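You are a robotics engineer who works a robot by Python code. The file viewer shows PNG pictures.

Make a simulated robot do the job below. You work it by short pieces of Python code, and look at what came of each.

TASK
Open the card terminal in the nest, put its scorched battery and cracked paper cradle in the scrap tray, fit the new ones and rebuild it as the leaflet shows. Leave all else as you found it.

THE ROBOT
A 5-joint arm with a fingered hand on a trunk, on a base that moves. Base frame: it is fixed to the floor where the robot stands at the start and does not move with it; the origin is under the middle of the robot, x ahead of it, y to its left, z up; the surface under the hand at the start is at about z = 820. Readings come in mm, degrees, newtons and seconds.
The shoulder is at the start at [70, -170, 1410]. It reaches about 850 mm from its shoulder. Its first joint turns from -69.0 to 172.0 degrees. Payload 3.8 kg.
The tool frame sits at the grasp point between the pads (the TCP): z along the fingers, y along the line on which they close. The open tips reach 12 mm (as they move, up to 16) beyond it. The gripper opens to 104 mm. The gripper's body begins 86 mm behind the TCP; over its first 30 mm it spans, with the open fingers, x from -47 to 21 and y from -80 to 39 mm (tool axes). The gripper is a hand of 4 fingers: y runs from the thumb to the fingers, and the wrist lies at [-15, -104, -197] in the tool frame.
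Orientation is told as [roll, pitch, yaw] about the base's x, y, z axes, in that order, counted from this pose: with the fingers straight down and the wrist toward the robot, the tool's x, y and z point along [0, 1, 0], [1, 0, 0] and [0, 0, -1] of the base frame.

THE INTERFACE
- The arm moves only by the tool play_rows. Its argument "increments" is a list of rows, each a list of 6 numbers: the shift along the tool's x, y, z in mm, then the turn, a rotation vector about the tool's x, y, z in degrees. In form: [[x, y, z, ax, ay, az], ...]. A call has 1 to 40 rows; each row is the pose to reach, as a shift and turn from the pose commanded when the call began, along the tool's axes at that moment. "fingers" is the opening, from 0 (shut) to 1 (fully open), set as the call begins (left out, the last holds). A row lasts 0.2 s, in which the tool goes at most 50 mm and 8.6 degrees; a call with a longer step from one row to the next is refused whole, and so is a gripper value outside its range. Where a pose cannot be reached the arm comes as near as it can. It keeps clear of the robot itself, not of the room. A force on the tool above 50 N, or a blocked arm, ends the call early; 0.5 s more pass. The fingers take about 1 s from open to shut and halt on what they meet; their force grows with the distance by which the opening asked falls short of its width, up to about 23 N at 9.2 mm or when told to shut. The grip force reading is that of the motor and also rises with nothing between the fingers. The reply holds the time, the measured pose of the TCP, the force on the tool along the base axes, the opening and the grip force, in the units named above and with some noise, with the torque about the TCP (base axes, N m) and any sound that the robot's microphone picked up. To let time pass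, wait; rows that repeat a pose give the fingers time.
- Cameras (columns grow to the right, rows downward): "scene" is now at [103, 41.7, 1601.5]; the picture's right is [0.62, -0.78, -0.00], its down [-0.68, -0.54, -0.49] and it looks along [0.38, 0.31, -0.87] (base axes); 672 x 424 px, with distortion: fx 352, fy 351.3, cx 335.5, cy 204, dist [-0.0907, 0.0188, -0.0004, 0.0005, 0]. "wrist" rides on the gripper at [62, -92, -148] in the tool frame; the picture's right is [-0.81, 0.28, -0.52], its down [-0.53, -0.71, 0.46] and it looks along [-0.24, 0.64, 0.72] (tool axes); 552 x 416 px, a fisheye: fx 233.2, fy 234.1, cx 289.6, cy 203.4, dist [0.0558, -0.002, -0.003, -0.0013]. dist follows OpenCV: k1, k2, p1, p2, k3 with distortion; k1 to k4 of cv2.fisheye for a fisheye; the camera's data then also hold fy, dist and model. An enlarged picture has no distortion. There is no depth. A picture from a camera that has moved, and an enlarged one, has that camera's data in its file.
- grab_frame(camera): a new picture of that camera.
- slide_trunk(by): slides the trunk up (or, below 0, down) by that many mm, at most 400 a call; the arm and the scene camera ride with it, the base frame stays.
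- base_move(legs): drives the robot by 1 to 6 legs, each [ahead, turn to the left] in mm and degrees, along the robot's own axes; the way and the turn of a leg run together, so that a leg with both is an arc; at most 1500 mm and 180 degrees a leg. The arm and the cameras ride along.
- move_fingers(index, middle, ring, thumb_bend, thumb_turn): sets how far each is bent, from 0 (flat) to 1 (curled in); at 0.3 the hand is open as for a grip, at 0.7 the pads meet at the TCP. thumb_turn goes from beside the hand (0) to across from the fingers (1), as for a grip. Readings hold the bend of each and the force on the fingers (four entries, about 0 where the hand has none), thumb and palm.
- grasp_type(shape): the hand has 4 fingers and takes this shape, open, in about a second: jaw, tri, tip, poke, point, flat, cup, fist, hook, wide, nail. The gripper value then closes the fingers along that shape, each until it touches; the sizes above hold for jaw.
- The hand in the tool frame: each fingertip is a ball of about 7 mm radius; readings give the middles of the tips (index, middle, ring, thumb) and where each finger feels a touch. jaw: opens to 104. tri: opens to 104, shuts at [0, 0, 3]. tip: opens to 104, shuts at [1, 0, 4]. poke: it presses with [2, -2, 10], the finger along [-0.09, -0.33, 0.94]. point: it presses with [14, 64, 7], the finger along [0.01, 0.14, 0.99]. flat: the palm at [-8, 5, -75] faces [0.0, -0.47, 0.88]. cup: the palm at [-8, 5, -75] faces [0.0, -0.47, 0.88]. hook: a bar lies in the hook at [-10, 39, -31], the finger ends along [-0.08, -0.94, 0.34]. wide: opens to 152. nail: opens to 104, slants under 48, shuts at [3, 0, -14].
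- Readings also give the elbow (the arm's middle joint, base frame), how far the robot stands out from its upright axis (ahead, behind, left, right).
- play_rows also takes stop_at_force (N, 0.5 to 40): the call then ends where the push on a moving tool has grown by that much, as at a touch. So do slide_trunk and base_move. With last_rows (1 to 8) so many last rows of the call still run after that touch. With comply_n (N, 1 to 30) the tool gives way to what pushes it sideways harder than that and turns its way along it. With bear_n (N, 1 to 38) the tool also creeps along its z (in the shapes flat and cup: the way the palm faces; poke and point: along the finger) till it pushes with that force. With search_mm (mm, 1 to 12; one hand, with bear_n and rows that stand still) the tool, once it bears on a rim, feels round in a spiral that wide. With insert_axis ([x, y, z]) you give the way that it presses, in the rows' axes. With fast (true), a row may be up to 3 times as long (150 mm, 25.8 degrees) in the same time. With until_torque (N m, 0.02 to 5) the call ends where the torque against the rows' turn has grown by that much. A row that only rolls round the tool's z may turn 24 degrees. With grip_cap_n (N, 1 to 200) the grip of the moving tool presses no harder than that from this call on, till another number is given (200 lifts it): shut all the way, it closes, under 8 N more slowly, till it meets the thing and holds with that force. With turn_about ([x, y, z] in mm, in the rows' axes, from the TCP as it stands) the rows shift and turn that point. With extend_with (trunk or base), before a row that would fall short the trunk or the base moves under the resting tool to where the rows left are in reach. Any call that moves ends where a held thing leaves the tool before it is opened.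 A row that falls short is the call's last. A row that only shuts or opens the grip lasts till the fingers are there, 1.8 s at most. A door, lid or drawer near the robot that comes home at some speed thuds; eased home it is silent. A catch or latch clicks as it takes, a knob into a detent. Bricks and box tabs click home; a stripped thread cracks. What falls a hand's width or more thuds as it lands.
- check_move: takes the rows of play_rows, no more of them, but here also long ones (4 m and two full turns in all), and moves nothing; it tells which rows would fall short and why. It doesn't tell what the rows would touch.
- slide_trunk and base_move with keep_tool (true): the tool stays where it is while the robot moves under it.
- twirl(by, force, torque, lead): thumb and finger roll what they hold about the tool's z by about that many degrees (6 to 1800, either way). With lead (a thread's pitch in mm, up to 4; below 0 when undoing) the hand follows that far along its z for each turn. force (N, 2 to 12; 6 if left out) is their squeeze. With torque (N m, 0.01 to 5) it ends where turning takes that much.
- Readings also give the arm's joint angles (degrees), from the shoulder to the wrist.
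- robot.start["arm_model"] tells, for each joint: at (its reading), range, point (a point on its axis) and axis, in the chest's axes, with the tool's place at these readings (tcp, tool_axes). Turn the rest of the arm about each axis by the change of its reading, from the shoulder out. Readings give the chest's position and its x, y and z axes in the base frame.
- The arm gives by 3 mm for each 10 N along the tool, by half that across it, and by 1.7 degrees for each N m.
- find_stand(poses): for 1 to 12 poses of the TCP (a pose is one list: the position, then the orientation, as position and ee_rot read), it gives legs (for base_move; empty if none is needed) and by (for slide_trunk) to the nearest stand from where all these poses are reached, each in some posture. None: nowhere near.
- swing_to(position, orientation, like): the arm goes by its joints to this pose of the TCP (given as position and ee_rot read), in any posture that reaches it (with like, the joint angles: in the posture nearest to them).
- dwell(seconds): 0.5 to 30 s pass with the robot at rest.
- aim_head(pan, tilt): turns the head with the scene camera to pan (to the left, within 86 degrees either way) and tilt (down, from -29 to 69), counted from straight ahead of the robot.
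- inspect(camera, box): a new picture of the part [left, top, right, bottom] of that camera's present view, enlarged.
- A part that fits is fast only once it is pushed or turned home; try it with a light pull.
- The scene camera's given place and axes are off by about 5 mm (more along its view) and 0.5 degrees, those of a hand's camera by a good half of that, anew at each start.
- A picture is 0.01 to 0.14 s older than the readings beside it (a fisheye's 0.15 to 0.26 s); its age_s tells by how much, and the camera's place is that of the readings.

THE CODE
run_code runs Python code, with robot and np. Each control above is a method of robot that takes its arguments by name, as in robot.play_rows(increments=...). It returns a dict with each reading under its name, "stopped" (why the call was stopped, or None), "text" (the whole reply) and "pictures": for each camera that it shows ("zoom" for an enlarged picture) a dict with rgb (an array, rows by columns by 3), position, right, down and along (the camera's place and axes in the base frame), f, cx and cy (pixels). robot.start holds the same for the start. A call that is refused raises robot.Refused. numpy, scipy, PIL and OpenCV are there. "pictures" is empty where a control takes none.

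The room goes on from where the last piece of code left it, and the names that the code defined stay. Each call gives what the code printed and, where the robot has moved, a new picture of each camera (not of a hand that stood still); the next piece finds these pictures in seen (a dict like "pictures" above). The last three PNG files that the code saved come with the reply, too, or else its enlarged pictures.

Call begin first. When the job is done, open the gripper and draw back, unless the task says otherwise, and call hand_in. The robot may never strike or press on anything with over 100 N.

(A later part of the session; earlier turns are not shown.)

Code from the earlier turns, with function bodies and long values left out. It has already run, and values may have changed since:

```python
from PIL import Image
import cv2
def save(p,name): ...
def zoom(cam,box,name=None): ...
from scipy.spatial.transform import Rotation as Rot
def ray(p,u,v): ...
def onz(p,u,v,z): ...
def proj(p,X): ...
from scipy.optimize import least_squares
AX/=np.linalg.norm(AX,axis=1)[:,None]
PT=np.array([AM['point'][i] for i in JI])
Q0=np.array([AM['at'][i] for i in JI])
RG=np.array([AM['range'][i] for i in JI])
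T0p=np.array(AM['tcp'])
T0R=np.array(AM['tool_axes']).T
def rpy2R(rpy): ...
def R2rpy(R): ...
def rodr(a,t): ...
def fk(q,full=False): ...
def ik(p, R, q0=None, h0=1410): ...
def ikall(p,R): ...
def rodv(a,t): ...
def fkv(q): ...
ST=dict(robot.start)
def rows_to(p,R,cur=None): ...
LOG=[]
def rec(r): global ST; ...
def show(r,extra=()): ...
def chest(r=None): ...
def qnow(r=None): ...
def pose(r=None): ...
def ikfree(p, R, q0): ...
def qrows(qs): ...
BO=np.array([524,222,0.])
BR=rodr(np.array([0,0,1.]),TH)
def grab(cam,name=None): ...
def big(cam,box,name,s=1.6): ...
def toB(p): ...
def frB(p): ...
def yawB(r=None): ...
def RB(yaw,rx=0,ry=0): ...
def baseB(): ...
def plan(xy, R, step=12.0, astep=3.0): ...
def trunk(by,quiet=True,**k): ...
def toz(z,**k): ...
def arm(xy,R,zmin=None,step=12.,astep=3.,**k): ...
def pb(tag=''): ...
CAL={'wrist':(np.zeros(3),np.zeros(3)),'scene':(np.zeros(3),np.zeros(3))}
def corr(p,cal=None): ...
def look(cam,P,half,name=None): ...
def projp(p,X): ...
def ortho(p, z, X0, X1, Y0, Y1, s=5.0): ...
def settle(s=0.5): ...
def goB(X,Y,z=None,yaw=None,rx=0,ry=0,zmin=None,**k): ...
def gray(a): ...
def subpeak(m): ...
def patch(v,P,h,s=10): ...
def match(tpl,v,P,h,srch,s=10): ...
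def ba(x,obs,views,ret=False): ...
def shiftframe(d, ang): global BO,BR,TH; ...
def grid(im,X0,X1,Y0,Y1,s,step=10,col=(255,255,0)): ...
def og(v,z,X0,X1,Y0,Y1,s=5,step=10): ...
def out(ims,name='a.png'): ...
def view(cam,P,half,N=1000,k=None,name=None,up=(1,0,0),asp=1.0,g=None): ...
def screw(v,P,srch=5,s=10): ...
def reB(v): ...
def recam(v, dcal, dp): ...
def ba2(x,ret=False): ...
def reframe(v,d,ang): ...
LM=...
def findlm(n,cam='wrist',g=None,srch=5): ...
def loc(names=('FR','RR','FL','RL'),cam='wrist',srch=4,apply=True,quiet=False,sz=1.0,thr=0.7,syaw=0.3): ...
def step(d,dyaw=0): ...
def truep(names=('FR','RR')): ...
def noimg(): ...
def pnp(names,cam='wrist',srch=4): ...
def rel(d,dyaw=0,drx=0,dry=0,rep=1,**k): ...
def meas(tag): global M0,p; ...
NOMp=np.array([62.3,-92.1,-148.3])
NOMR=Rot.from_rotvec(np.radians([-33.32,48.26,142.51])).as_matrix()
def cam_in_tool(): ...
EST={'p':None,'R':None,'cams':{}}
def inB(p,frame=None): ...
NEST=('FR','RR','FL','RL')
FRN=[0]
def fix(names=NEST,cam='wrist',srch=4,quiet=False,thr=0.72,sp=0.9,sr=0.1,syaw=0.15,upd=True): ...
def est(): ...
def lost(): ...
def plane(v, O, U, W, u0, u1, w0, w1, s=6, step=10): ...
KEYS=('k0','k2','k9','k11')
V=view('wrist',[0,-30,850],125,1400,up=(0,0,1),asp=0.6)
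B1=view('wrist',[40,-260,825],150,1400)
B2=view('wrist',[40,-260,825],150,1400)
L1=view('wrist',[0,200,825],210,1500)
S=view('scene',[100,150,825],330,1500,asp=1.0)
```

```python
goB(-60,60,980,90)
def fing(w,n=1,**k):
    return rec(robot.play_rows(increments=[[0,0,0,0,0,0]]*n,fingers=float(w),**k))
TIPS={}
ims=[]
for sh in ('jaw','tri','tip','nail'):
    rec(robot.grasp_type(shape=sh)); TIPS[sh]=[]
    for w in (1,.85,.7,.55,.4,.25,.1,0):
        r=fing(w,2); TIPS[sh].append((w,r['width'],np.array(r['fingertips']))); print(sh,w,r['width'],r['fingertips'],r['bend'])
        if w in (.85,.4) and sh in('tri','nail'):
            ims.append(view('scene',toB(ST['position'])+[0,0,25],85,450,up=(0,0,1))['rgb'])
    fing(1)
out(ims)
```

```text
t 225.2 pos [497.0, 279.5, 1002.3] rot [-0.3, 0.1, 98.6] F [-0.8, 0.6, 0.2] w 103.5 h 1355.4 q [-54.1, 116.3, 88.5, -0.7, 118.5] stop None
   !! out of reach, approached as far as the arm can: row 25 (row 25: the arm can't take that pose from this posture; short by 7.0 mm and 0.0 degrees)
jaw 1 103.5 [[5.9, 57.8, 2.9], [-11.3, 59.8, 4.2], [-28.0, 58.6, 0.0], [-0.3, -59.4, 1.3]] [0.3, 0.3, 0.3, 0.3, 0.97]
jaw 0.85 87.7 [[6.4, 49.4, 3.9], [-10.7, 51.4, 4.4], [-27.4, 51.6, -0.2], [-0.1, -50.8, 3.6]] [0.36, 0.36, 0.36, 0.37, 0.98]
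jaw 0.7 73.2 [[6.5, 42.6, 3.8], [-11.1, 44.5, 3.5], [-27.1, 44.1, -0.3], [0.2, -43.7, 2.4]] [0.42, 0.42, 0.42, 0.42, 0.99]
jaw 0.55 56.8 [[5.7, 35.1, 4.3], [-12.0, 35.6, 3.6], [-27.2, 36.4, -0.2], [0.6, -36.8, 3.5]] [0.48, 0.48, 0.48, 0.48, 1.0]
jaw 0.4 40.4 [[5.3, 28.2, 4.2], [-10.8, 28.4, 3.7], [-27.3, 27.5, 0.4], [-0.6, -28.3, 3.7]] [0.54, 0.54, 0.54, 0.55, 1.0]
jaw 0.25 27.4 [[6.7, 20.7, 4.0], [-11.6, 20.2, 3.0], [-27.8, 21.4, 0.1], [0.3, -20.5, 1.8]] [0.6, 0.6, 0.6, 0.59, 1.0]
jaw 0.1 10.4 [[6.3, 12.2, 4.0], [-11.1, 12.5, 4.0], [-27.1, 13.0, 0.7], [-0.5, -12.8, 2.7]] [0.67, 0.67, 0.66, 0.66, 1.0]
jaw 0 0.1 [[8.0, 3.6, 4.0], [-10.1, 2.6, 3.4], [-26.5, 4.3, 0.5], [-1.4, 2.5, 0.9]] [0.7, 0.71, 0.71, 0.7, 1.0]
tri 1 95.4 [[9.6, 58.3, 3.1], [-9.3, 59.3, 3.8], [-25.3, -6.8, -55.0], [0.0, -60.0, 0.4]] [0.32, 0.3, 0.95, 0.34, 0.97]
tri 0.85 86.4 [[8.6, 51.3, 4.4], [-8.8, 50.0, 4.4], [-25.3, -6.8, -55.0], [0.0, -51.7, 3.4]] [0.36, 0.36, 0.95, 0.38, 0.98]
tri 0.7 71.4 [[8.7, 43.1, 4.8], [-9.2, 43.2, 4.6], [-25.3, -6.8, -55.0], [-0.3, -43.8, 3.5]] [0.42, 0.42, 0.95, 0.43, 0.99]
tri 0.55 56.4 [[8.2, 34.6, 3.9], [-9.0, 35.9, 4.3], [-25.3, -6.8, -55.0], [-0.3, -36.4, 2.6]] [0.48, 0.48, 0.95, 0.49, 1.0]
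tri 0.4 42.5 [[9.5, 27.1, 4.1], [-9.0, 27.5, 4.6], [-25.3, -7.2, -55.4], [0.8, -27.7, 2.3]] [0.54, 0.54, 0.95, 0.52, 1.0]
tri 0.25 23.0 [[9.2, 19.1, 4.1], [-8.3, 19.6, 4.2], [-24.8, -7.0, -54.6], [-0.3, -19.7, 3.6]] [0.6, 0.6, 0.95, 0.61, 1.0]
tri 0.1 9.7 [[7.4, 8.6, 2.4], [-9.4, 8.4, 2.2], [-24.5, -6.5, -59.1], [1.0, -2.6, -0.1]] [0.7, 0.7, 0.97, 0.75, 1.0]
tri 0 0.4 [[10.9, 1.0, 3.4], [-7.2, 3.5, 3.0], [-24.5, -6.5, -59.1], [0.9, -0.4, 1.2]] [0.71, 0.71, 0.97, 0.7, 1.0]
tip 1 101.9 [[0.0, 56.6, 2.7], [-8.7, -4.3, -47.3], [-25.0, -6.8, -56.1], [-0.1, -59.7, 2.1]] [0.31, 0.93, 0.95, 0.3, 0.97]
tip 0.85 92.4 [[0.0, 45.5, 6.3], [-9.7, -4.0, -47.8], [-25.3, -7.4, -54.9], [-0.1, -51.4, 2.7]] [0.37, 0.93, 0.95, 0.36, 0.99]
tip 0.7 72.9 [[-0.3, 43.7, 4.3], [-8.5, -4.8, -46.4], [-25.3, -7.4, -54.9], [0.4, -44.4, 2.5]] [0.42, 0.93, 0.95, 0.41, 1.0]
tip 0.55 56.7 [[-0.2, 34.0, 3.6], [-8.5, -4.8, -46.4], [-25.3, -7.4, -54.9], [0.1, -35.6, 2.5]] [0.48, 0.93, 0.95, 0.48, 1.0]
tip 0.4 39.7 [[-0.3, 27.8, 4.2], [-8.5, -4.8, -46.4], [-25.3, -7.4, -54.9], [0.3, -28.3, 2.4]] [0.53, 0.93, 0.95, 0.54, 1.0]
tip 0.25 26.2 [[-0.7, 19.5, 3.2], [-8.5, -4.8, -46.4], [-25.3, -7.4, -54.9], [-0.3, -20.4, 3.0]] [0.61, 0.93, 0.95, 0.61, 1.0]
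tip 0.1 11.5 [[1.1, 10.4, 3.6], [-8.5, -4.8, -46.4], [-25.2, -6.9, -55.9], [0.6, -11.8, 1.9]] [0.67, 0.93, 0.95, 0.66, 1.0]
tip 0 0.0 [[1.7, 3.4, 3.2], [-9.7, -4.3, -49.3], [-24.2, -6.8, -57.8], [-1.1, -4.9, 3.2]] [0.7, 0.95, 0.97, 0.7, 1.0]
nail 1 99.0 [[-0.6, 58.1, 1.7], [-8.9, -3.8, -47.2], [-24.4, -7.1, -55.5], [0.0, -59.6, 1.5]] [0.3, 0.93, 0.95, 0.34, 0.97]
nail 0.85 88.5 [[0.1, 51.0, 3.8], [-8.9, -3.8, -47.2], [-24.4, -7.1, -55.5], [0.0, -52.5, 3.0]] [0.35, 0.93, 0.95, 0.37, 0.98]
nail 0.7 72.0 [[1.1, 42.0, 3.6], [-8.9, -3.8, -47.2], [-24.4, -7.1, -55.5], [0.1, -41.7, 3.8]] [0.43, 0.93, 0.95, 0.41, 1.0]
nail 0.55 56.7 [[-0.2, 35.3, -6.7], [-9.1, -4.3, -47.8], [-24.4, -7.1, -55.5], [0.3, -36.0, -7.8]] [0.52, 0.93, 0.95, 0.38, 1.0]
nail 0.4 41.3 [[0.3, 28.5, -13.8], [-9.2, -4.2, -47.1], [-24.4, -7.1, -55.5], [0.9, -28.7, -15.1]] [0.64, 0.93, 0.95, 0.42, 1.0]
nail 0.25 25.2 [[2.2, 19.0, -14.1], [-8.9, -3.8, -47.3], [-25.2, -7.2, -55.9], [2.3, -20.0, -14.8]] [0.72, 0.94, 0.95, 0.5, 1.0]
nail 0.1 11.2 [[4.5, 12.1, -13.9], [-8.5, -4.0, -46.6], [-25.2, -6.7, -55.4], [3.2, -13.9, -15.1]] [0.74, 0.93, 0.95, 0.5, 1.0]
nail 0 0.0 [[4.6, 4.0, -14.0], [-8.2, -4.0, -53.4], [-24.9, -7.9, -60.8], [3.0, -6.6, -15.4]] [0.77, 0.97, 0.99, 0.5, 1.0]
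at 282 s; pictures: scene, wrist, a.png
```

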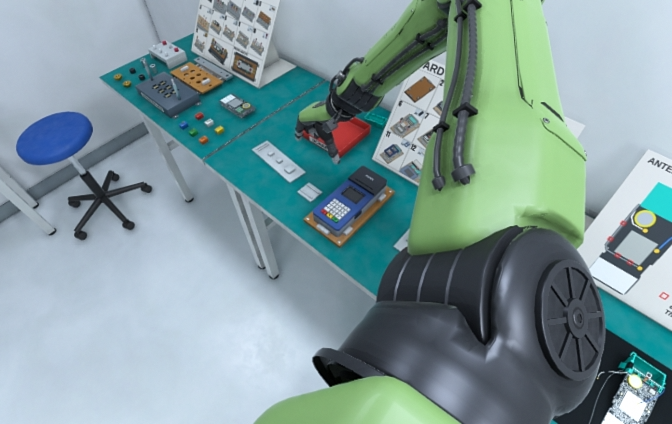

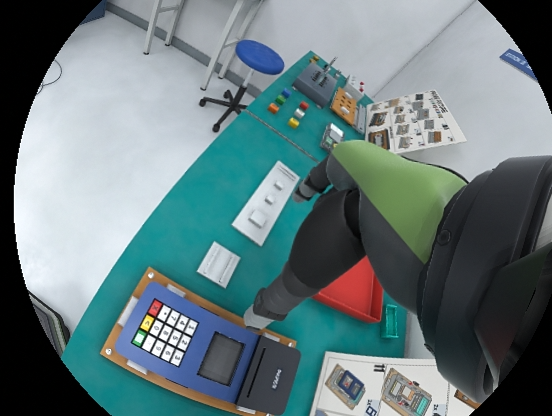

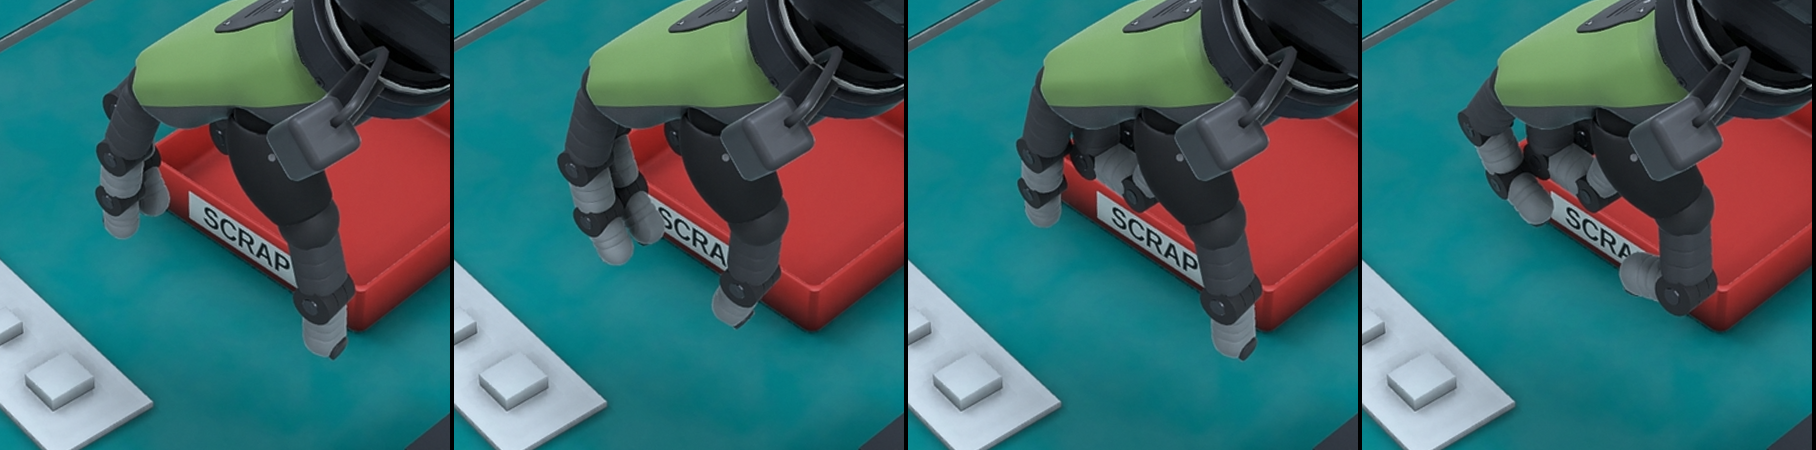

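```python
AX0,PT0,Q00,T0p0,T0R0=AX.copy(),PT.copy(),Q0.copy(),T0p.copy(),T0R.copy()
def setmodel(x):
    global AX,PT,Q0,T0p,T0R
    AX=AX0+x[:15].reshape(5,3)*0.005; AX=AX/np.linalg.norm(AX,axis=1)[:,None]
    PT=PT0+x[15:30].reshape(5,3)*2.5; T0p=T0p0+x[30:33]*3; T0R=Rot.from_rotvec(x[33:36]*0.006).as_matrix()@T0R0
    U,_,Vt=np.linalg.svd(T0R); T0R=U@Vt
def fitmodel():
    D=[];last=None
    for l in LOG:
        if l['position'] is None or np.linalg.norm(l['contact_force'])>3: continue
        if last is not None and np.abs(np.array(l['position'])-last).max()<0.3: continue
        last=np.array(l['position']); c,C=chest(l); p,R=pose(l); D.append((qnow(l),C.T@(p-c),C.T@R))
    Qd=np.array([d[0] for d in D]); Pd=np.array([d[1] for d in D]); Rd=np.array([d[2] for d in D])
    def res(x):
        setmodel(x); p,R,_=fkv(Qd)
        return np.r_[((p-Pd)/1.2).ravel(),(np.degrees(Rot.from_matrix(R@Rd.transpose(0,2,1)).as_rotvec())/0.15).ravel(),x]
    r0=res(np.zeros(36)); s=least_squares(res,np.zeros(36),loss='soft_l1',f_scale=2); r1=res(s.x); n=len(D)*3
    print(len(D),'pos rms',r0[:n].std()*1.2,'->',r1[:n].std()*1.2,'rot',r0[n:2*n].std()*.15,'->',r1[n:2*n].std()*.15); return s.x
xm=fitmodel(); print(xm)
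rec(robot.grasp_type(shape='jaw')); print(ST['text'])
```

```text
144 pos rms 0.923988187061551 -> 0.9033565393279812 rot 0.07965978990929411 -> 0.07099013488910677
[ 0.04  0.   -0.57 -0.18  0.17 -0.14 -0.28  0.01  0.37 -0.14  0.24  0.02 -0.02 -0.06 -0.01 -0.06  0.   -0.05 -0.35  0.18 -0.26 -0.05 -0.14  0.16  0.05 -0.
 -0.07 -0.17  0.09 -0.13 -0.02 -0.05 -0.   -0.1  -0.13  0.19]
time: 282.4
position: [497.3, 278.5, 980.2]
ee_rot: [-0.2, 0.0, 98.7]
contact_force: [-0.3, 0.1, 0.4]
moment: [0.02, 0.0, -0.01]
width: 99.1
finger_force: 0.0
shape: jaw
bend: [0.32, 0.36, 0.36, 0.3, 0.97]
finger forces: [0.0, 0.0, 0.1, 0.0, 0.0, 0.1]
fingertips: [[5.6, 54.6, 4.1], [-11.2, 51.5, 4.1], [-27.0, 50.7, 2.6], [0.0, -58.9, 1.7]]
joint angles: [-53.9, 116.2, 0.0, 88.3, 0.0, -0.3, 118.4]
elbow: [529.7, -6.7, 1399.2]
trunk travel left (down, up): [-785.0, 155.0]
robot x, y, heading: [104.3, -307.9, 101.4]
stands out: [568.0, 272.0, 309.0, 566.0]
chest position: [107.0, -304.4, 1332.7]
chest axes: [[-0.1997, 0.9799, -0.0001], [-0.9799, -0.1997, 0.0003], [0.0003, 0.0001, 1.0]]
head pan, tilt: [-52.1, 52.1]
at 282 s; pictures: scene, wrist
```

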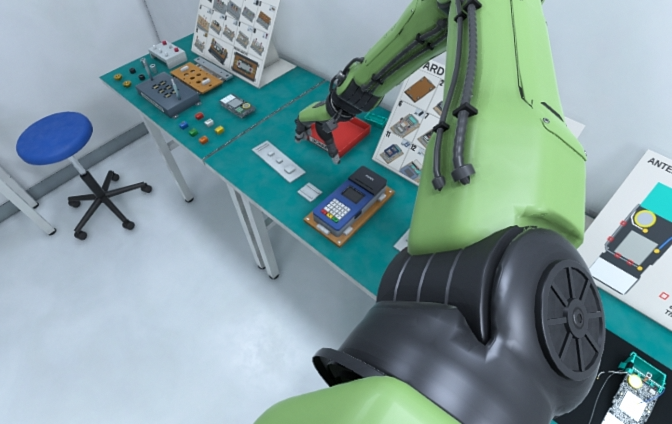

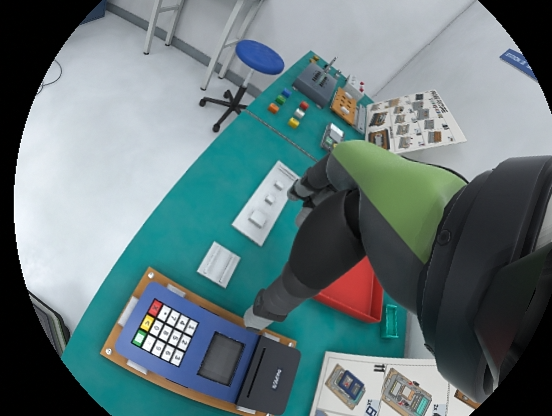

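```python
def plan2(p,R,pt,Rt,step=12.,astep=3.):
    # all in the bench frame
    c,C=chest(); T=C.T@BR
    pc=C.T@(frB(p)-c); ptc=pc+T@np.r_[pt[0]-p[0],pt[1]-p[1],0]; Rc=T@R; Rtc=T@Rt
    q,e=ikfree(pc,Rc,qnow()); p0,R0_=fk(q); rv=Rot.from_matrix(Rc.T@Rtc).as_rotvec()
    n=int(max(1,np.ceil(np.linalg.norm(ptc-pc)/step),np.ceil(np.degrees(np.linalg.norm(rv))/astep)))
    while True:
        n=min(n,38); qq=q.copy(); rows=[]; dz=[]
        for t in np.linspace(0,1,n+1)[1:]:
            qq,e=ikfree(pc+(ptc-pc)*t,Rc@Rot.from_rotvec(rv*t).as_matrix(),qq)
            if e>0.05 or (qq<RG[:,0]+1).any() or (qq>RG[:,1]-1).any(): raise ValueError('no reach at t=%.2f q=%s e=%.2f'%(t,qq,e))
            P,RR=fk(qq); dz.append(P[2]-p0[2])
            rows.append([float(v) for v in np.r_[R0_.T@(P-p0),np.degrees(Rot.from_matrix(R0_.T@RR).as_rotvec())]])
        mx=np.linalg.norm(np.diff(np.vstack([np.zeros(3),np.array(rows)[:,:3]]),axis=0),axis=1).max()
        if mx<step*1.6 or n>=38: break
        n=int(np.ceil(n*mx/step/1.3))+1
    return rows,np.array(dz)
def up(by,**k):
    if abs(by)<0.05: return ST
    room=1487-ST['chest position'][2]
    if by>room+1.5: raise ValueError('trunk has only %.0f left'%room)
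    z0=ST['position'][2]; h0=ST['chest position'][2]
    r=robot.slide_trunk(by=float(by),**k)
    if r['stopped'] or any(s in r['text'] for s in ('sound','click','thud','heard','left the')): show(r)
    else: rec(r)
    if EST['p'] is not None: EST['p'][2]+=(0.5*(r['position'][2]-z0+r['chest position'][2]-h0) if r['stopped'] else by)
    return r
def zto(z,**k):
    d=z-est()[0][2]
    while abs(d)>395: up(np.sign(d)*300); d=z-est()[0][2]
    return up(d,**k)
def goto(X,Y,z=None,yaw=None,rx=0,ry=0,zmin=None,step=12.,astep=3.,**k):
    for attempt in range(4):
        p,R=est()
        if yaw is None: yaw=R2rpy(R)[2]
        if z is None: z=p[2]
        if zmin is None: zmin=min(p[2],z)
        Rt=rpy2R([rx,ry,yaw]); rows,dz=plan2(p,R,[X,Y],Rt,step,astep)
        low=p[2]+min(0,dz.min())
        if low<zmin-0.7: up(zmin-low); p,R=est()
        r=robot.play_rows(increments=rows+[rows[-1]],**k)
        if r['stopped']: show(r); lost(); return r
        rec(r)
        if any(s in r['text'] for s in ('sound','click','thud','heard','left the')): show(r)
        if 'out of reach' in r['text']: print('  (fell short, again)'); lost(); continue
        EST['p']=np.array([X,Y,p[2]+dz[-1]]); EST['R']=Rt
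        if np.linalg.norm(EST['p']-toB(ST['position']))>4 and np.linalg.norm(ST['contact_force'])<3: print('  (estimate off)',EST['p']-toB(ST['position'])); lost(); continue
        break
    if abs(z-est()[0][2])>0.4: zto(z)
    return ST
def vfix(names=NEST,**k):
    settle(); return fix(names,**k)
def align(X,Y,z,yaw,names=NEST,tol=0.45,n=4,rx=0,ry=0,**k):
    for i in range(n):
        goto(X,Y,z,yaw,rx,ry); vfix(names,**k); p,R=est(); e=R2rpy(R)-[rx,ry,yaw]; e=(e+180)%360-180
        if np.abs(p[:2]-[X,Y]).max()<tol and np.abs(e).max()<0.2: break
def hand(r=None):
    r=r or ST; print('w',r['width'],'ff',r['finger_force'],r['finger forces'],'tips',r['fingertips'],'F',r['contact_force'],'M',r['moment'])
lost(); rec(robot.grasp_type(shape='tri')); fing(1,3); hand()
align(68,0,905,90,NEST+KEYS)
zto(868,stop_at_force=4); vfix(NEST+KEYS); hand()
a=view('wrist',[68,0,862],70,800,up=(0,0,1)); b=view('scene',[68,0,862],80,800,up=(0,0,1)); out([a['rgb'],b['rgb']])
```

```text
w 103.0 ff 0.1 [0.1, 0.0, 0.1, 0.0, 0.0, 0.0] tips [[8.0, 54.6, 3.1], [-8.7, 59.3, 4.0], [-25.0, -6.6, -55.1], [0.0, -58.9, 1.7]] F [0.4, -0.5, 0.2] M [0.0, 0.03, 0.01]
fix ['FR', 'k0', 'k2', 'k9', 'k11'] err 0.07 d [ 0.38 -0.31 -0.51 -0.04 -0.01  0.1 ] TCP [ 66.46   0.22 905.52] rpy [ 0.18  0.34 90.14]
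fix ['FR', 'k0', 'k2', 'k9', 'k11'] err 0.08 d [ 0.51  0.94 -0.98 -0.01 -0.03  0.04] TCP [ 68.26  -1.26 905.16] rpy [-0.14 -0.08 89.65]
fix ['FR', 'k0', 'k2', 'k9', 'k11'] err 0.07 d [ 0.5  -0.16 -1.15 -0.06 -0.03  0.07] TCP [ 67.97   0.29 904.75] rpy [ 0.2  -0.43 90.16]
fix ['FR', 'k0', 'k2', 'k9', 'k11'] err 0.06 d [ 0.03 -0.97 -1.11 -0.05 -0.08  0.06] TCP [ 67.71   1.15 904.09] rpy [-0.04  0.03 90.23]
fix ['FR', 'RR', 'k0', 'k2', 'k9', 'k11'] err 0.07 d [ 0.56 -0.14  0.83 -0.03 -0.07 -0.06] TCP [ 67.95  -0.13 869.16] rpy [-0.19  0.01 90.09]
w 103.0 ff 0.0 [0.0, 0.1, 0.1, 0.0, 0.0, 0.0] tips [[8.0, 54.6, 3.1], [-8.7, 59.3, 4.0], [-25.0, -6.6, -55.1], [0.0, -58.9, 1.7]] F [0.0, -0.9, -0.2] M [0.0, -0.01, 0.01]
at 296 s; pictures: scene, wrist, a.png
```

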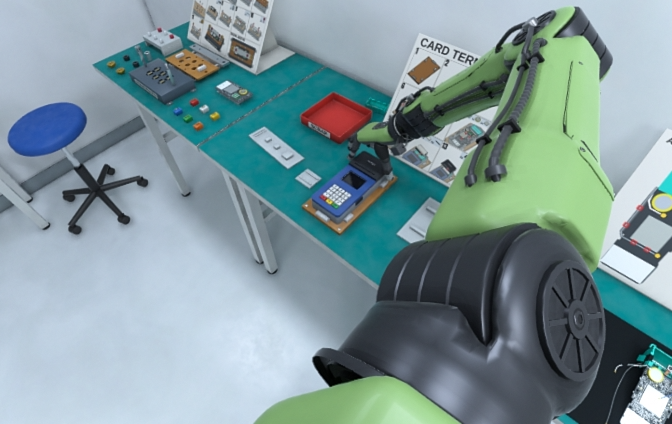

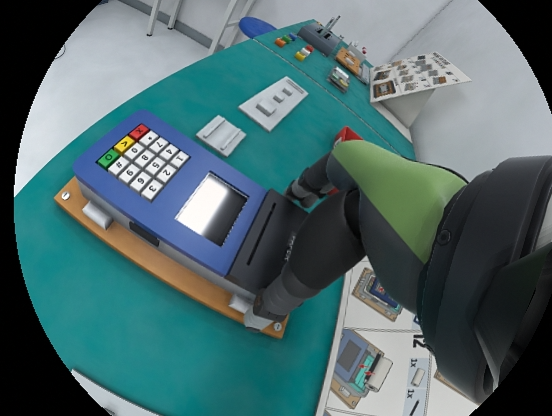

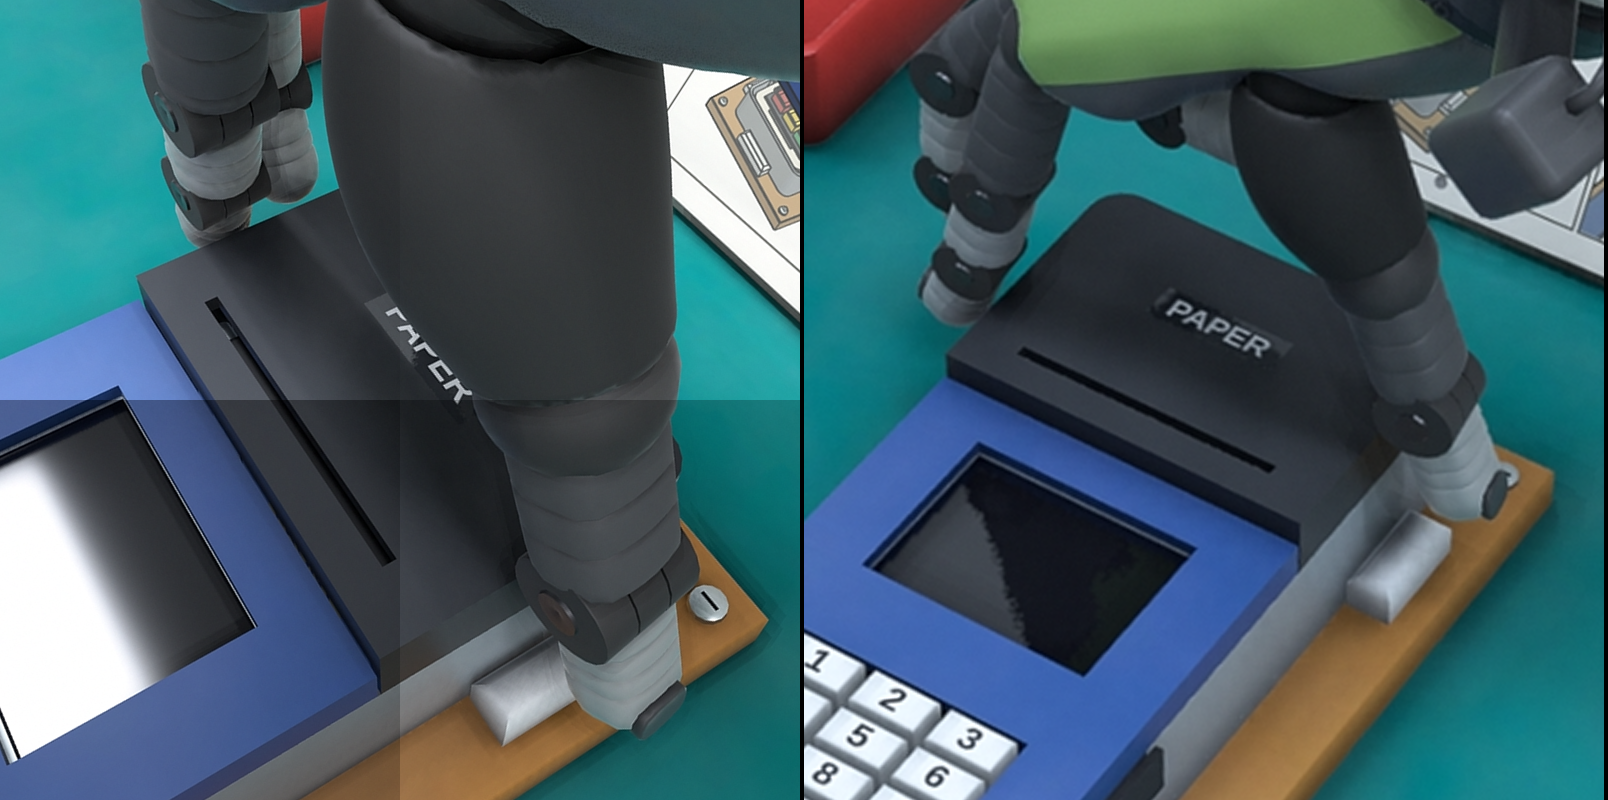

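```python
r=fing(0,3,grip_cap_n=10); hand(); print(r['text'])
settle(); hand(); vfix(NEST+KEYS)
G={}; G['cover']=est()
for i in range(3):
    up(2,stop_at_force=12); settle(); hand()
vfix(NEST+KEYS)
a=view('wrist',[50,0,862],80,800,up=(0,0,1)); b=view('scene',[50,0,862],90,800,up=(0,0,1)); out([a['rgb'],b['rgb']])
```

```text
w 84.2 ff 10.3 [2.2, 5.6, 0.0, 0.0, 8.2, 0.0] tips [[9.3, 51.1, 4.7], [-8.6, 48.6, 4.2], [-24.7, -6.4, -59.3], [-0.9, -45.2, 2.8]] F [0.0, -1.0, 0.9] M [0.0, 0.0, 0.01]
time: 297.9
position: [593.3, 199.3, 867.7]
ee_rot: [-0.1, 0.1, 98.7]
contact_force: [0.0, -1.0, 0.9]
mean force: [-0.16, -0.06, 0.15]
moment: [0.0, 0.0, 0.01]
width: 84.2
finger_force: 10.3
shape: tri
bend: [0.34, 0.38, 0.98, 0.41, 0.99]
finger forces: [2.2, 5.6, 0.0, 0.0, 8.2, 0.0]
fingertips: [[9.3, 51.1, 4.7], [-8.6, 48.6, 4.2], [-24.7, -6.4, -59.3], [-0.9, -45.2, 2.8]]
touch: [[9.1, 44.5, -2.0], [-8.2, 44.8, 4.1], -, [0.9, -40.0, 2.6]]
joint angles: [-53.2, 96.8, 0.0, 79.3, 0.0, 8.9, 98.9]
elbow: [578.6, -87.3, 1279.0]
joints allow a turn about the tool's z of: [0.0, 0.0]
trunk travel left (down, up): [-730.0, 210.0]
robot x, y, heading: [104.3, -307.9, 101.4]
stands out: [469.0, 272.0, 309.0, 632.0]
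chest position: [106.6, -305.4, 1276.9]
chest axes: [[-0.1996, 0.9799, 0.0001], [-0.9799, -0.1996, 0.0003], [0.0003, 0.0, 1.0]]
head pan, tilt: [-52.1, 52.1]
w 85.9 ff 10.0 [2.0, 5.6, 0.0, 0.0, 8.3, 0.0] tips [[9.3, 51.1, 4.7], [-8.6, 48.6, 4.2], [-25.1, -6.4, -64.8], [-0.9, -45.2, 2.8]] F [0.2, -0.5, 0.5] M [0.01, 0.03, 0.0]
fix ['FR', 'RR', 'k0', 'k2', 'k9', 'k11'] err 0.22 d [ 0.14 -0.21  0.35  0.01 -0.13 -0.03] TCP [ 67.82  -0.49 869.05] rpy [-0.24 -0.06 90.18]
w 83.9 ff 9.9 [2.0, 5.7, 0.0, 0.0, 9.3, 0.0] tips [[9.3, 51.1, 4.7], [-8.6, 48.6, 4.2], [-24.9, -5.3, -64.4], [-0.9, -45.2, 2.8]] F [1.2, -1.1, -2.0] M [-0.06, 0.01, 0.05]
w 83.9 ff 9.7 [2.0, 6.0, 0.0, 0.0, 9.2, 0.0] tips [[9.3, 51.1, 4.7], [-8.6, 48.6, 4.2], [-24.9, -5.3, -64.4], [0.6, -45.9, 3.3]] F [-0.9, -1.6, -2.5] M [0.01, 0.0, 0.04]
w 83.9 ff 9.9 [1.9, 5.7, 0.0, 0.0, 9.3, 0.0] tips [[9.3, 51.1, 4.7], [-8.1, 48.5, 3.5], [-24.9, -5.3, -64.4], [0.6, -45.9, 3.3]] F [-1.0, -1.9, -2.3] M [-0.04, 0.01, 0.03]
fix ['FR', 'RR', 'k0', 'k2', 'k9', 'k11'] err 1.63 d [ 1.57 -1.12 -2.45 -0.06  0.14  0.32] TCP [ 68.07   0.02 872.7 ] rpy [ 0.03  0.09 90.52]
at 303 s; pictures: scene, wrist, a.png
```

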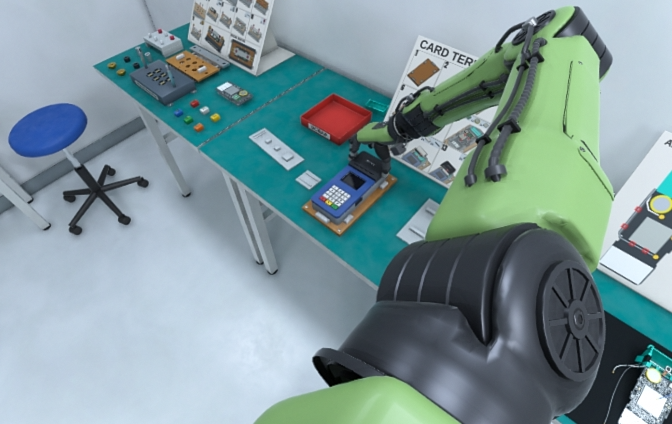

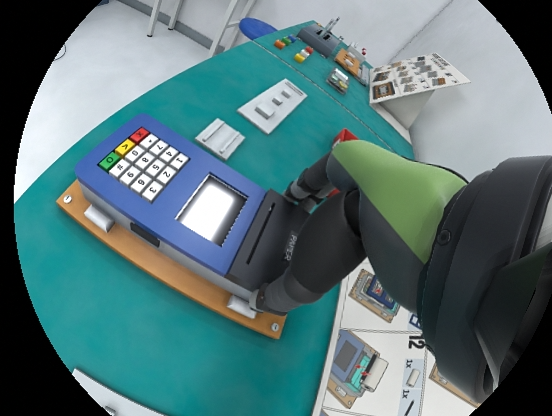

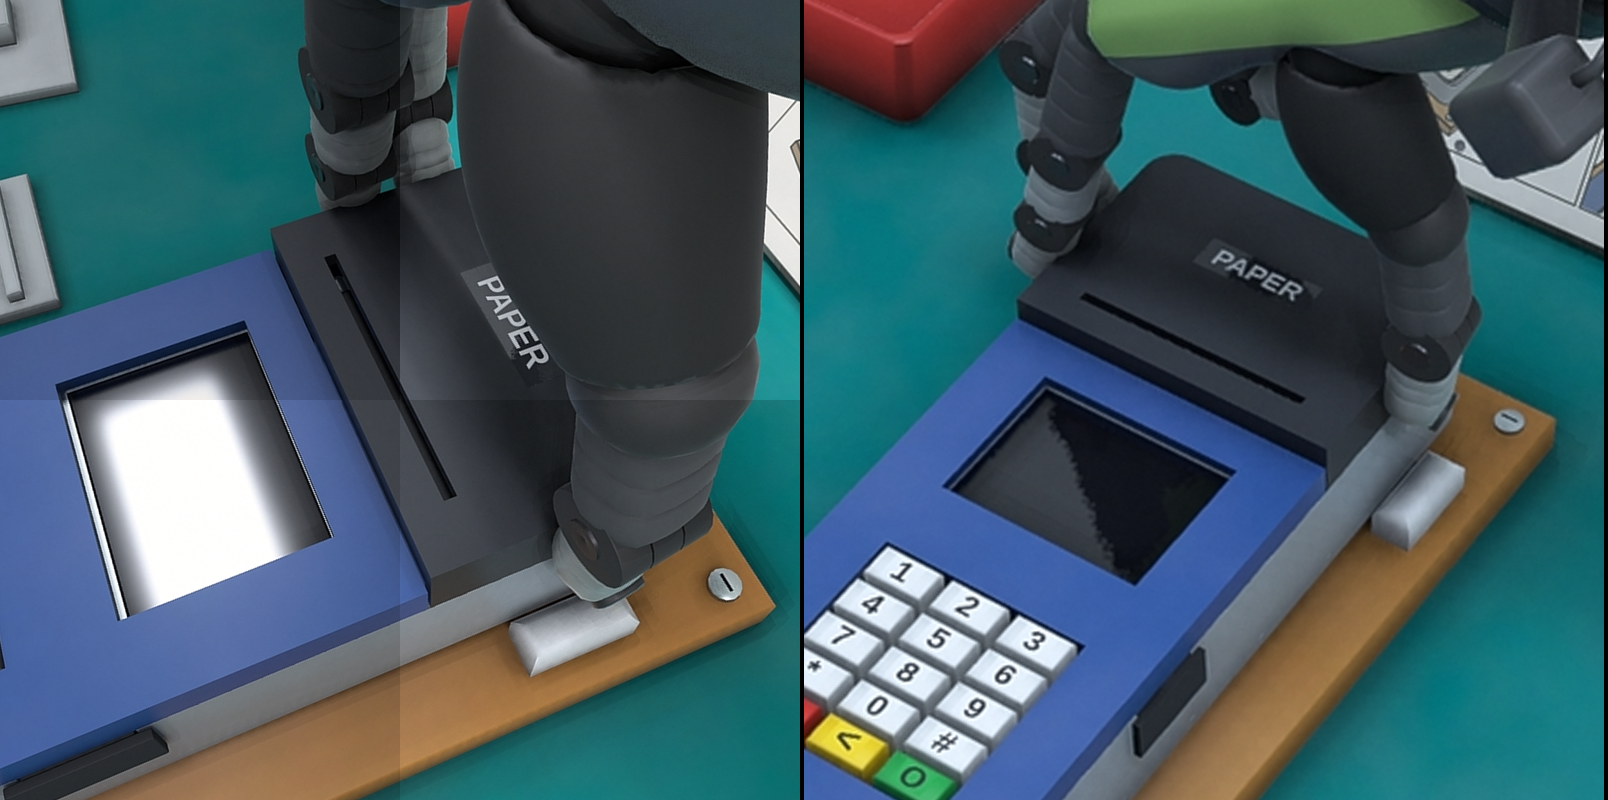

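```python
fix(NEST)
V=view('wrist',[10,-42,850],125,1400,up=(1,0,0))
Image.fromarray(plane(V,[0,-42,0],[1,0,0],[0,0,1],-110,110,820,885,7)).save('a.png')
for k in KEYS: print(k,LM[k]['P'],findlm(k)[:2])
```

```text
fix ['FR', 'RR'] err 0.01 d [ 0.02 -0.84 -0.64 -0.04  0.   -0.06] TCP [ 67.54   0.05 874.3 ] rpy [-0.11  0.07 90.2 ]
k0 [-36.32  17.39 867.  ] (array([-37.44,  19.52, 867.  ]), 0.7525098919868469)
k2 [-36.37 -17.52 867.02] (array([-37.66, -15.63, 867.02]), 0.9722468852996826)
k9 [-67.99  17.51 867.  ] (array([-69.04,  18.99, 867.  ]), 0.9383034110069275)
k11 [-68.04 -17.41 867.07] (array([-69.3 , -16.  , 867.07]), 0.955324113368988)
at 303 s; pictures: a.png
```

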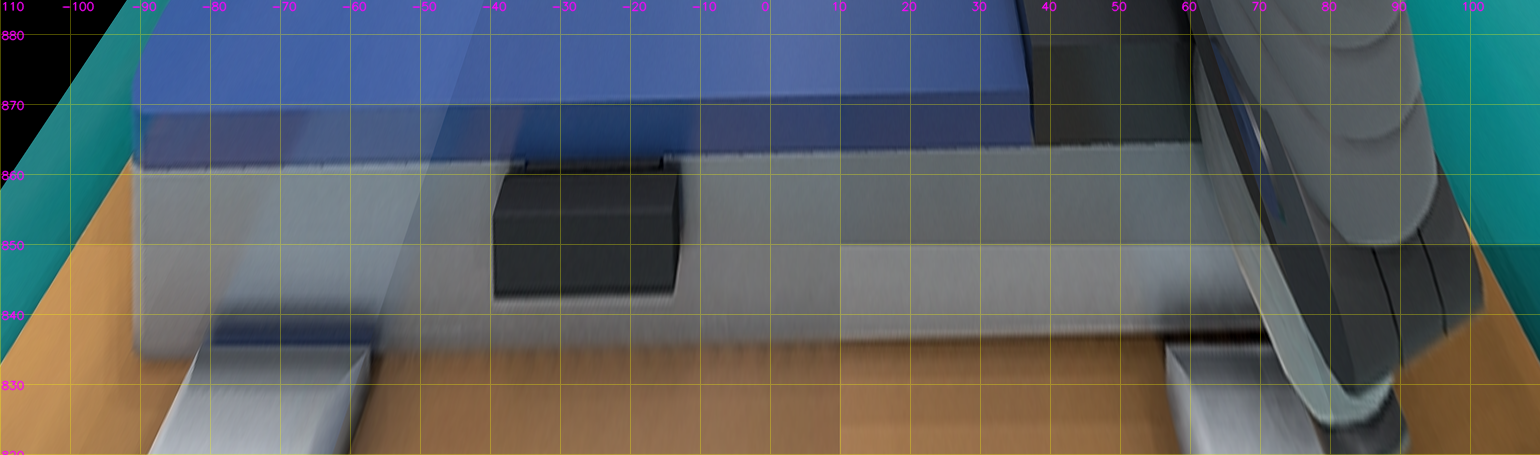

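```python
def force(s=1.0):
    r=settle(s); return np.array(r.get('mean force',r['contact_force']))@BR
print(force())
for i in range(2):
    up(-2.5); print(force()); 
vfix(NEST); hand(); print(ST.get('touch'))
fing(1,3); settle(); fix(NEST)
for k in KEYS: print(k,LM[k]['P'],findlm(k)[:2])
hand(); noimg()
```

```text
[-0.56 -1.67 -2.06]
[-0.05 -0.18 -2.34]
[ 0.15 -0.71  0.21]
fix ['FR', 'RR'] err 0.01 d [-0.55  0.7   0.19  0.03  0.03 -0.02] TCP [ 67.67   0.18 869.44] rpy [ 0.03 -0.22 90.14]
w 83.5 ff 9.8 [3.4, 5.1, 0.1, 0.1, 9.4, 0.0] tips [[8.1, 50.8, 5.6], [-8.9, 47.6, 3.4], [-24.6, -4.5, -65.8], [-0.5, -45.6, 3.0]] F [0.0, -0.6, -0.1] M [0.1, 0.02, 0.01]
[[8.0, 42.8, -1.2], [-8.7, 42.7, 4.5], None, [0.2, -41.0, 3.6]]
fix ['FR', 'RR'] err 0.01 d [-0.22  1.03 -0.71  0.03  0.01  0.03] TCP [ 67.99   0.58 869.96] rpy [-0.06 -0.04 90.16]
k0 [-36.32  17.39 867.  ] (array([-35.97,  17.49, 867.  ]), 0.7700066566467285)
k2 [-36.37 -17.52 867.02] (array([-36.34, -17.46, 867.02]), 0.9688931107521057)
k9 [-67.99  17.51 867.  ] (array([-67.75,  17.77, 867.  ]), 0.9504874348640442)
k11 [-68.04 -17.41 867.07] (array([-67.89, -17.24, 867.07]), 0.9576597809791565)
w 99.2 ff 0.1 [0.0, 0.1, 0.0, 0.0, 0.0, 0.0] tips [[9.8, 59.5, 3.4], [-8.4, 59.4, 4.9], [-25.5, -7.0, -56.3], [0.4, -60.6, 1.3]] F [0.2, 0.0, -0.5] M [-0.03, -0.04, -0.02]
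at 314 s; pictures: scene, wrist, a.png
```

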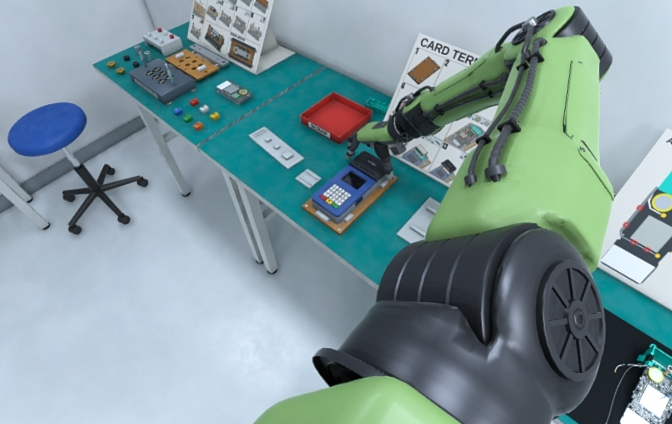

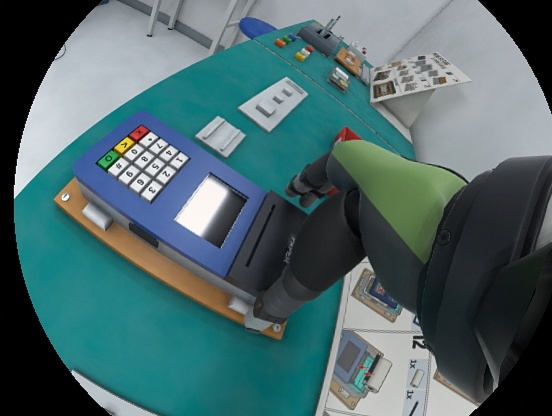

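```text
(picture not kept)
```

```python
zto(960); goto(90,-20,960,90); settle()
a=view('wrist',[195,-10,865],85,1600,up=(0,0,1),asp=0.55,name='a.png')
b=view('wrist',[195,-140,865],85,1600,up=(0,0,1),asp=0.55,name='b.png')
```

```text
at 318 s; pictures: scene, wrist, a.png, b.png
```

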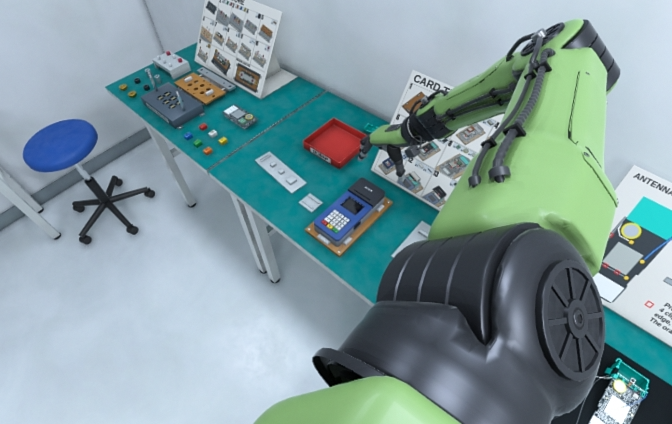

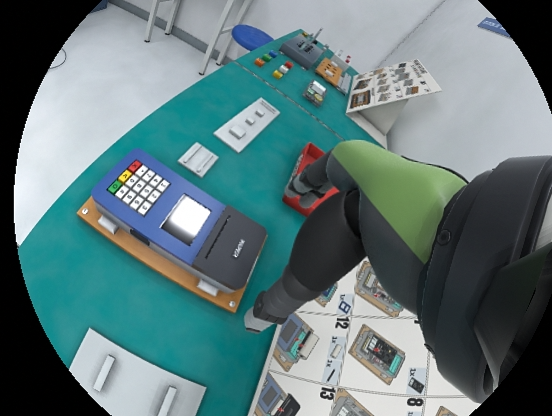

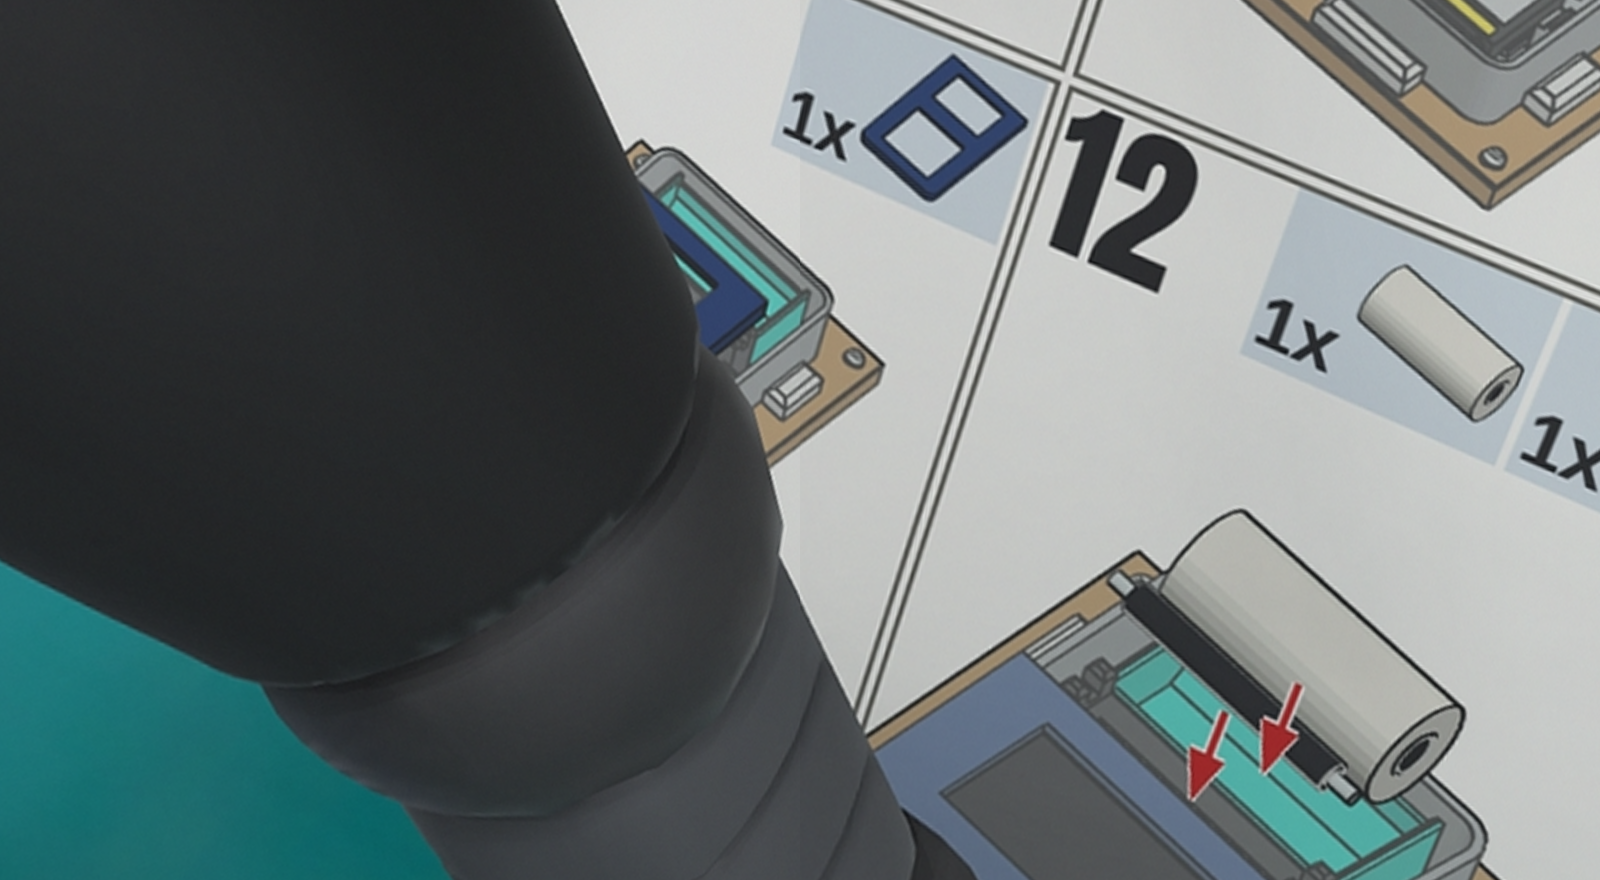

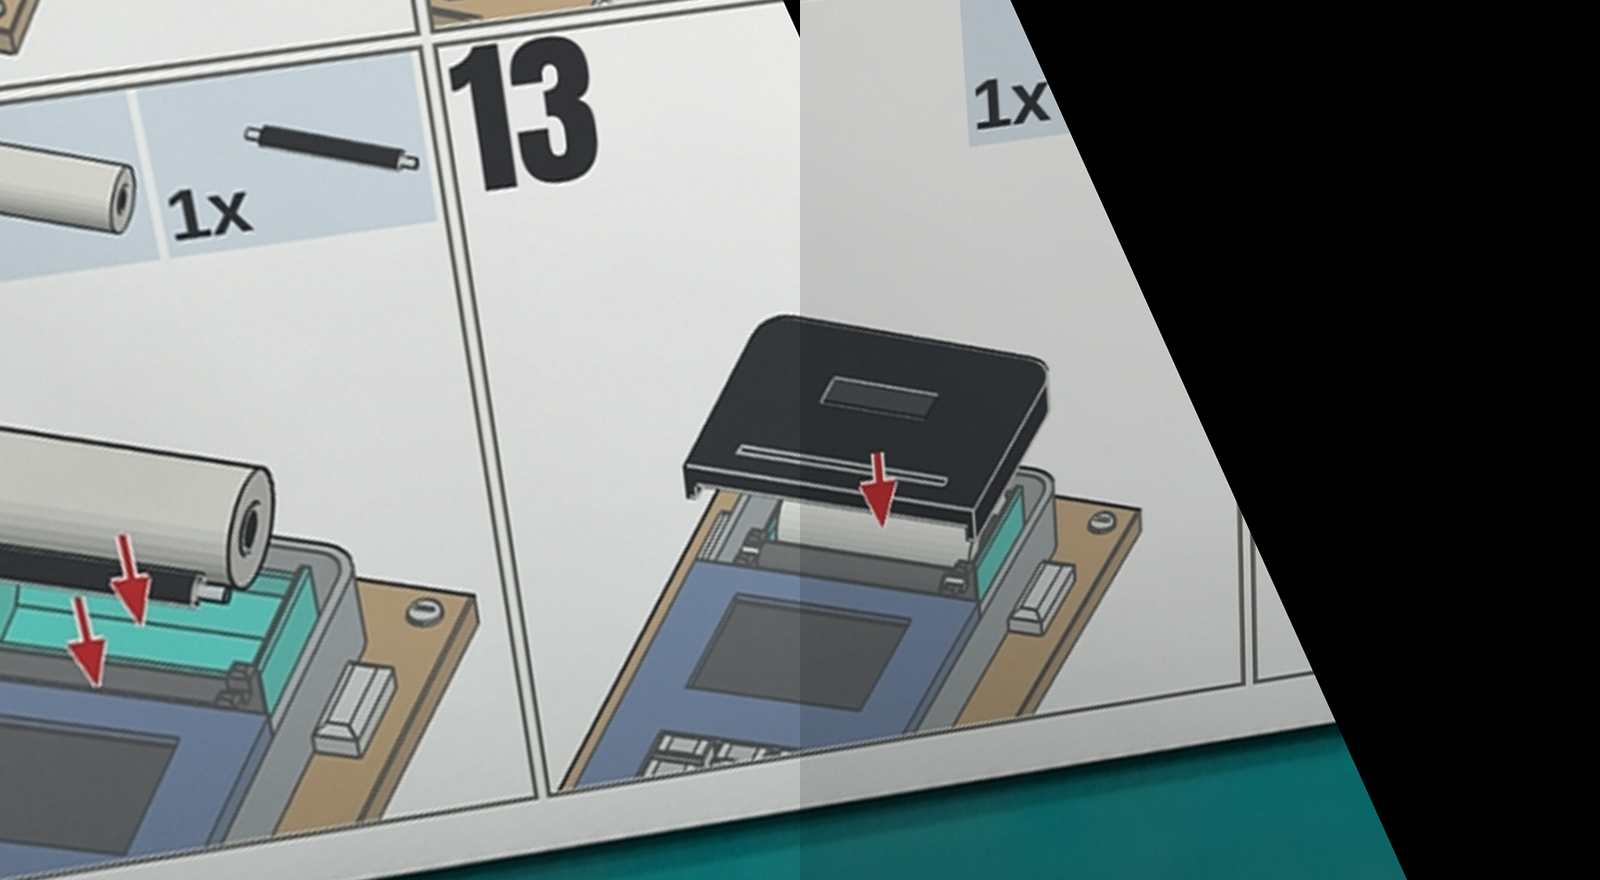

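```python
def align(X,Y,z,yaw,names=NEST,tol=0.45,n=3,**k):
    for i in range(n):
        p,R=est(); e=R2rpy(R)
        keep=i>0 and max(abs(e[0]),abs(e[1]))<0.3
        goto(X,Y,z,(e[2] if i>0 and abs(e[2]-yaw)<0.15 else yaw),*(e[:2] if keep else (0,0))); vfix(names,**k); p,R=est(); e=R2rpy(R)-[0,0,yaw]; e=(e+180)%360-180
        if np.abs(p[:2]-[X,Y]).max()<tol and abs(e[2])<0.25 and np.abs(e[:2]).max()<0.35: break
align(68,0.5,890,90,NEST+KEYS)
zto(872,stop_at_force=4); vfix(NEST+KEYS)
fing(0,3,grip_cap_n=5); settle(); hand(); print(ST.get('touch'),force())
vfix(NEST); G['cover']=est()
for i in range(2):
    up(1.5); print(force()); 
hand(); fix(NEST)
for k in KEYS[1:]: print(k,findlm(k)[0]-LM[k]['P'])
a=view('wrist',[50,-20,862],55,800,up=(0,0,1)); b=view('scene',[50,0,862],70,800,up=(0,0,1)); out([a['rgb'],b['rgb']])
```

```text
fix ['FR', 'k0', 'k2', 'k9', 'k11'] err 0.12 d [ 0.12  0.56 -0.3   0.05  0.03  0.07] TCP [ 67.72  -0.57 888.02] rpy [-0.12  0.32 89.93]
fix ['FR', 'RR', 'k0', 'k2', 'k9', 'k11'] err 0.13 d [-0.15 -0.19  0.62  0.02 -0.03 -0.  ] TCP [ 67.26   0.1  890.17] rpy [ 0.15 -0.05 89.91]
fix ['FR', 'k0', 'k2', 'k9', 'k11'] err 0.11 d [ 0.04 -0.52 -1.    0.03  0.03  0.05] TCP [ 67.85   0.93 889.73] rpy [ 0.23 -0.05 90.  ]
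fix ['FR', 'RR', 'k0', 'k2', 'k9', 'k11'] err 0.15 d [ 1.31 -1.03  0.28  0.   -0.13 -0.08] TCP [ 68.29   0.28 872.38] rpy [ 0.05 -0.06 89.85]
w 83.1 ff 4.6 [1.5, 2.4, 0.0, 0.1, 3.2, 0.0] tips [[9.5, 47.0, 4.5], [-9.0, 47.0, 4.4], [-25.0, -5.4, -62.6], [-0.1, -47.7, 3.2]] F [0.0, 0.5, -0.5] M [0.0, -0.03, -0.01]
[[9.0, 41.9, 3.9], [-8.8, 42.5, 4.5], None, [-0.3, -42.2, 1.9]] [0.14 1.02 0.12]
fix ['FR', 'RR'] err 0.01 d [ 1.45 -0.77  0.36 -0.03 -0.06 -0.1 ] TCP [ 68.46   0.32 872.17] rpy [ 0.12  0.02 89.81]
[-0.02  0.54 -1.46]
[-0.78  0.34 -2.03]
w 83.1 ff 4.7 [1.4, 2.3, 0.0, 0.0, 3.2, 0.0] tips [[9.5, 47.0, 4.5], [-9.0, 47.0, 4.4], [-25.0, -5.4, -62.6], [-0.1, -47.7, 3.2]] F [-0.9, 1.1, -2.5] M [-0.01, 0.02, -0.04]
fix ['FR', 'RR'] err 0.01 d [ 0.11  0.34 -0.69  0.01 -0.   -0.07] TCP [ 68.27   0.46 874.72] rpy [ 0.25 -0.   89.84]
k2 [-0.6   0.35  0.  ]
k9 [-0.47  0.53  0.  ]
k11 [-0.51  0.3   0.  ]
at 334 s; pictures: scene, wrist, a.png
```

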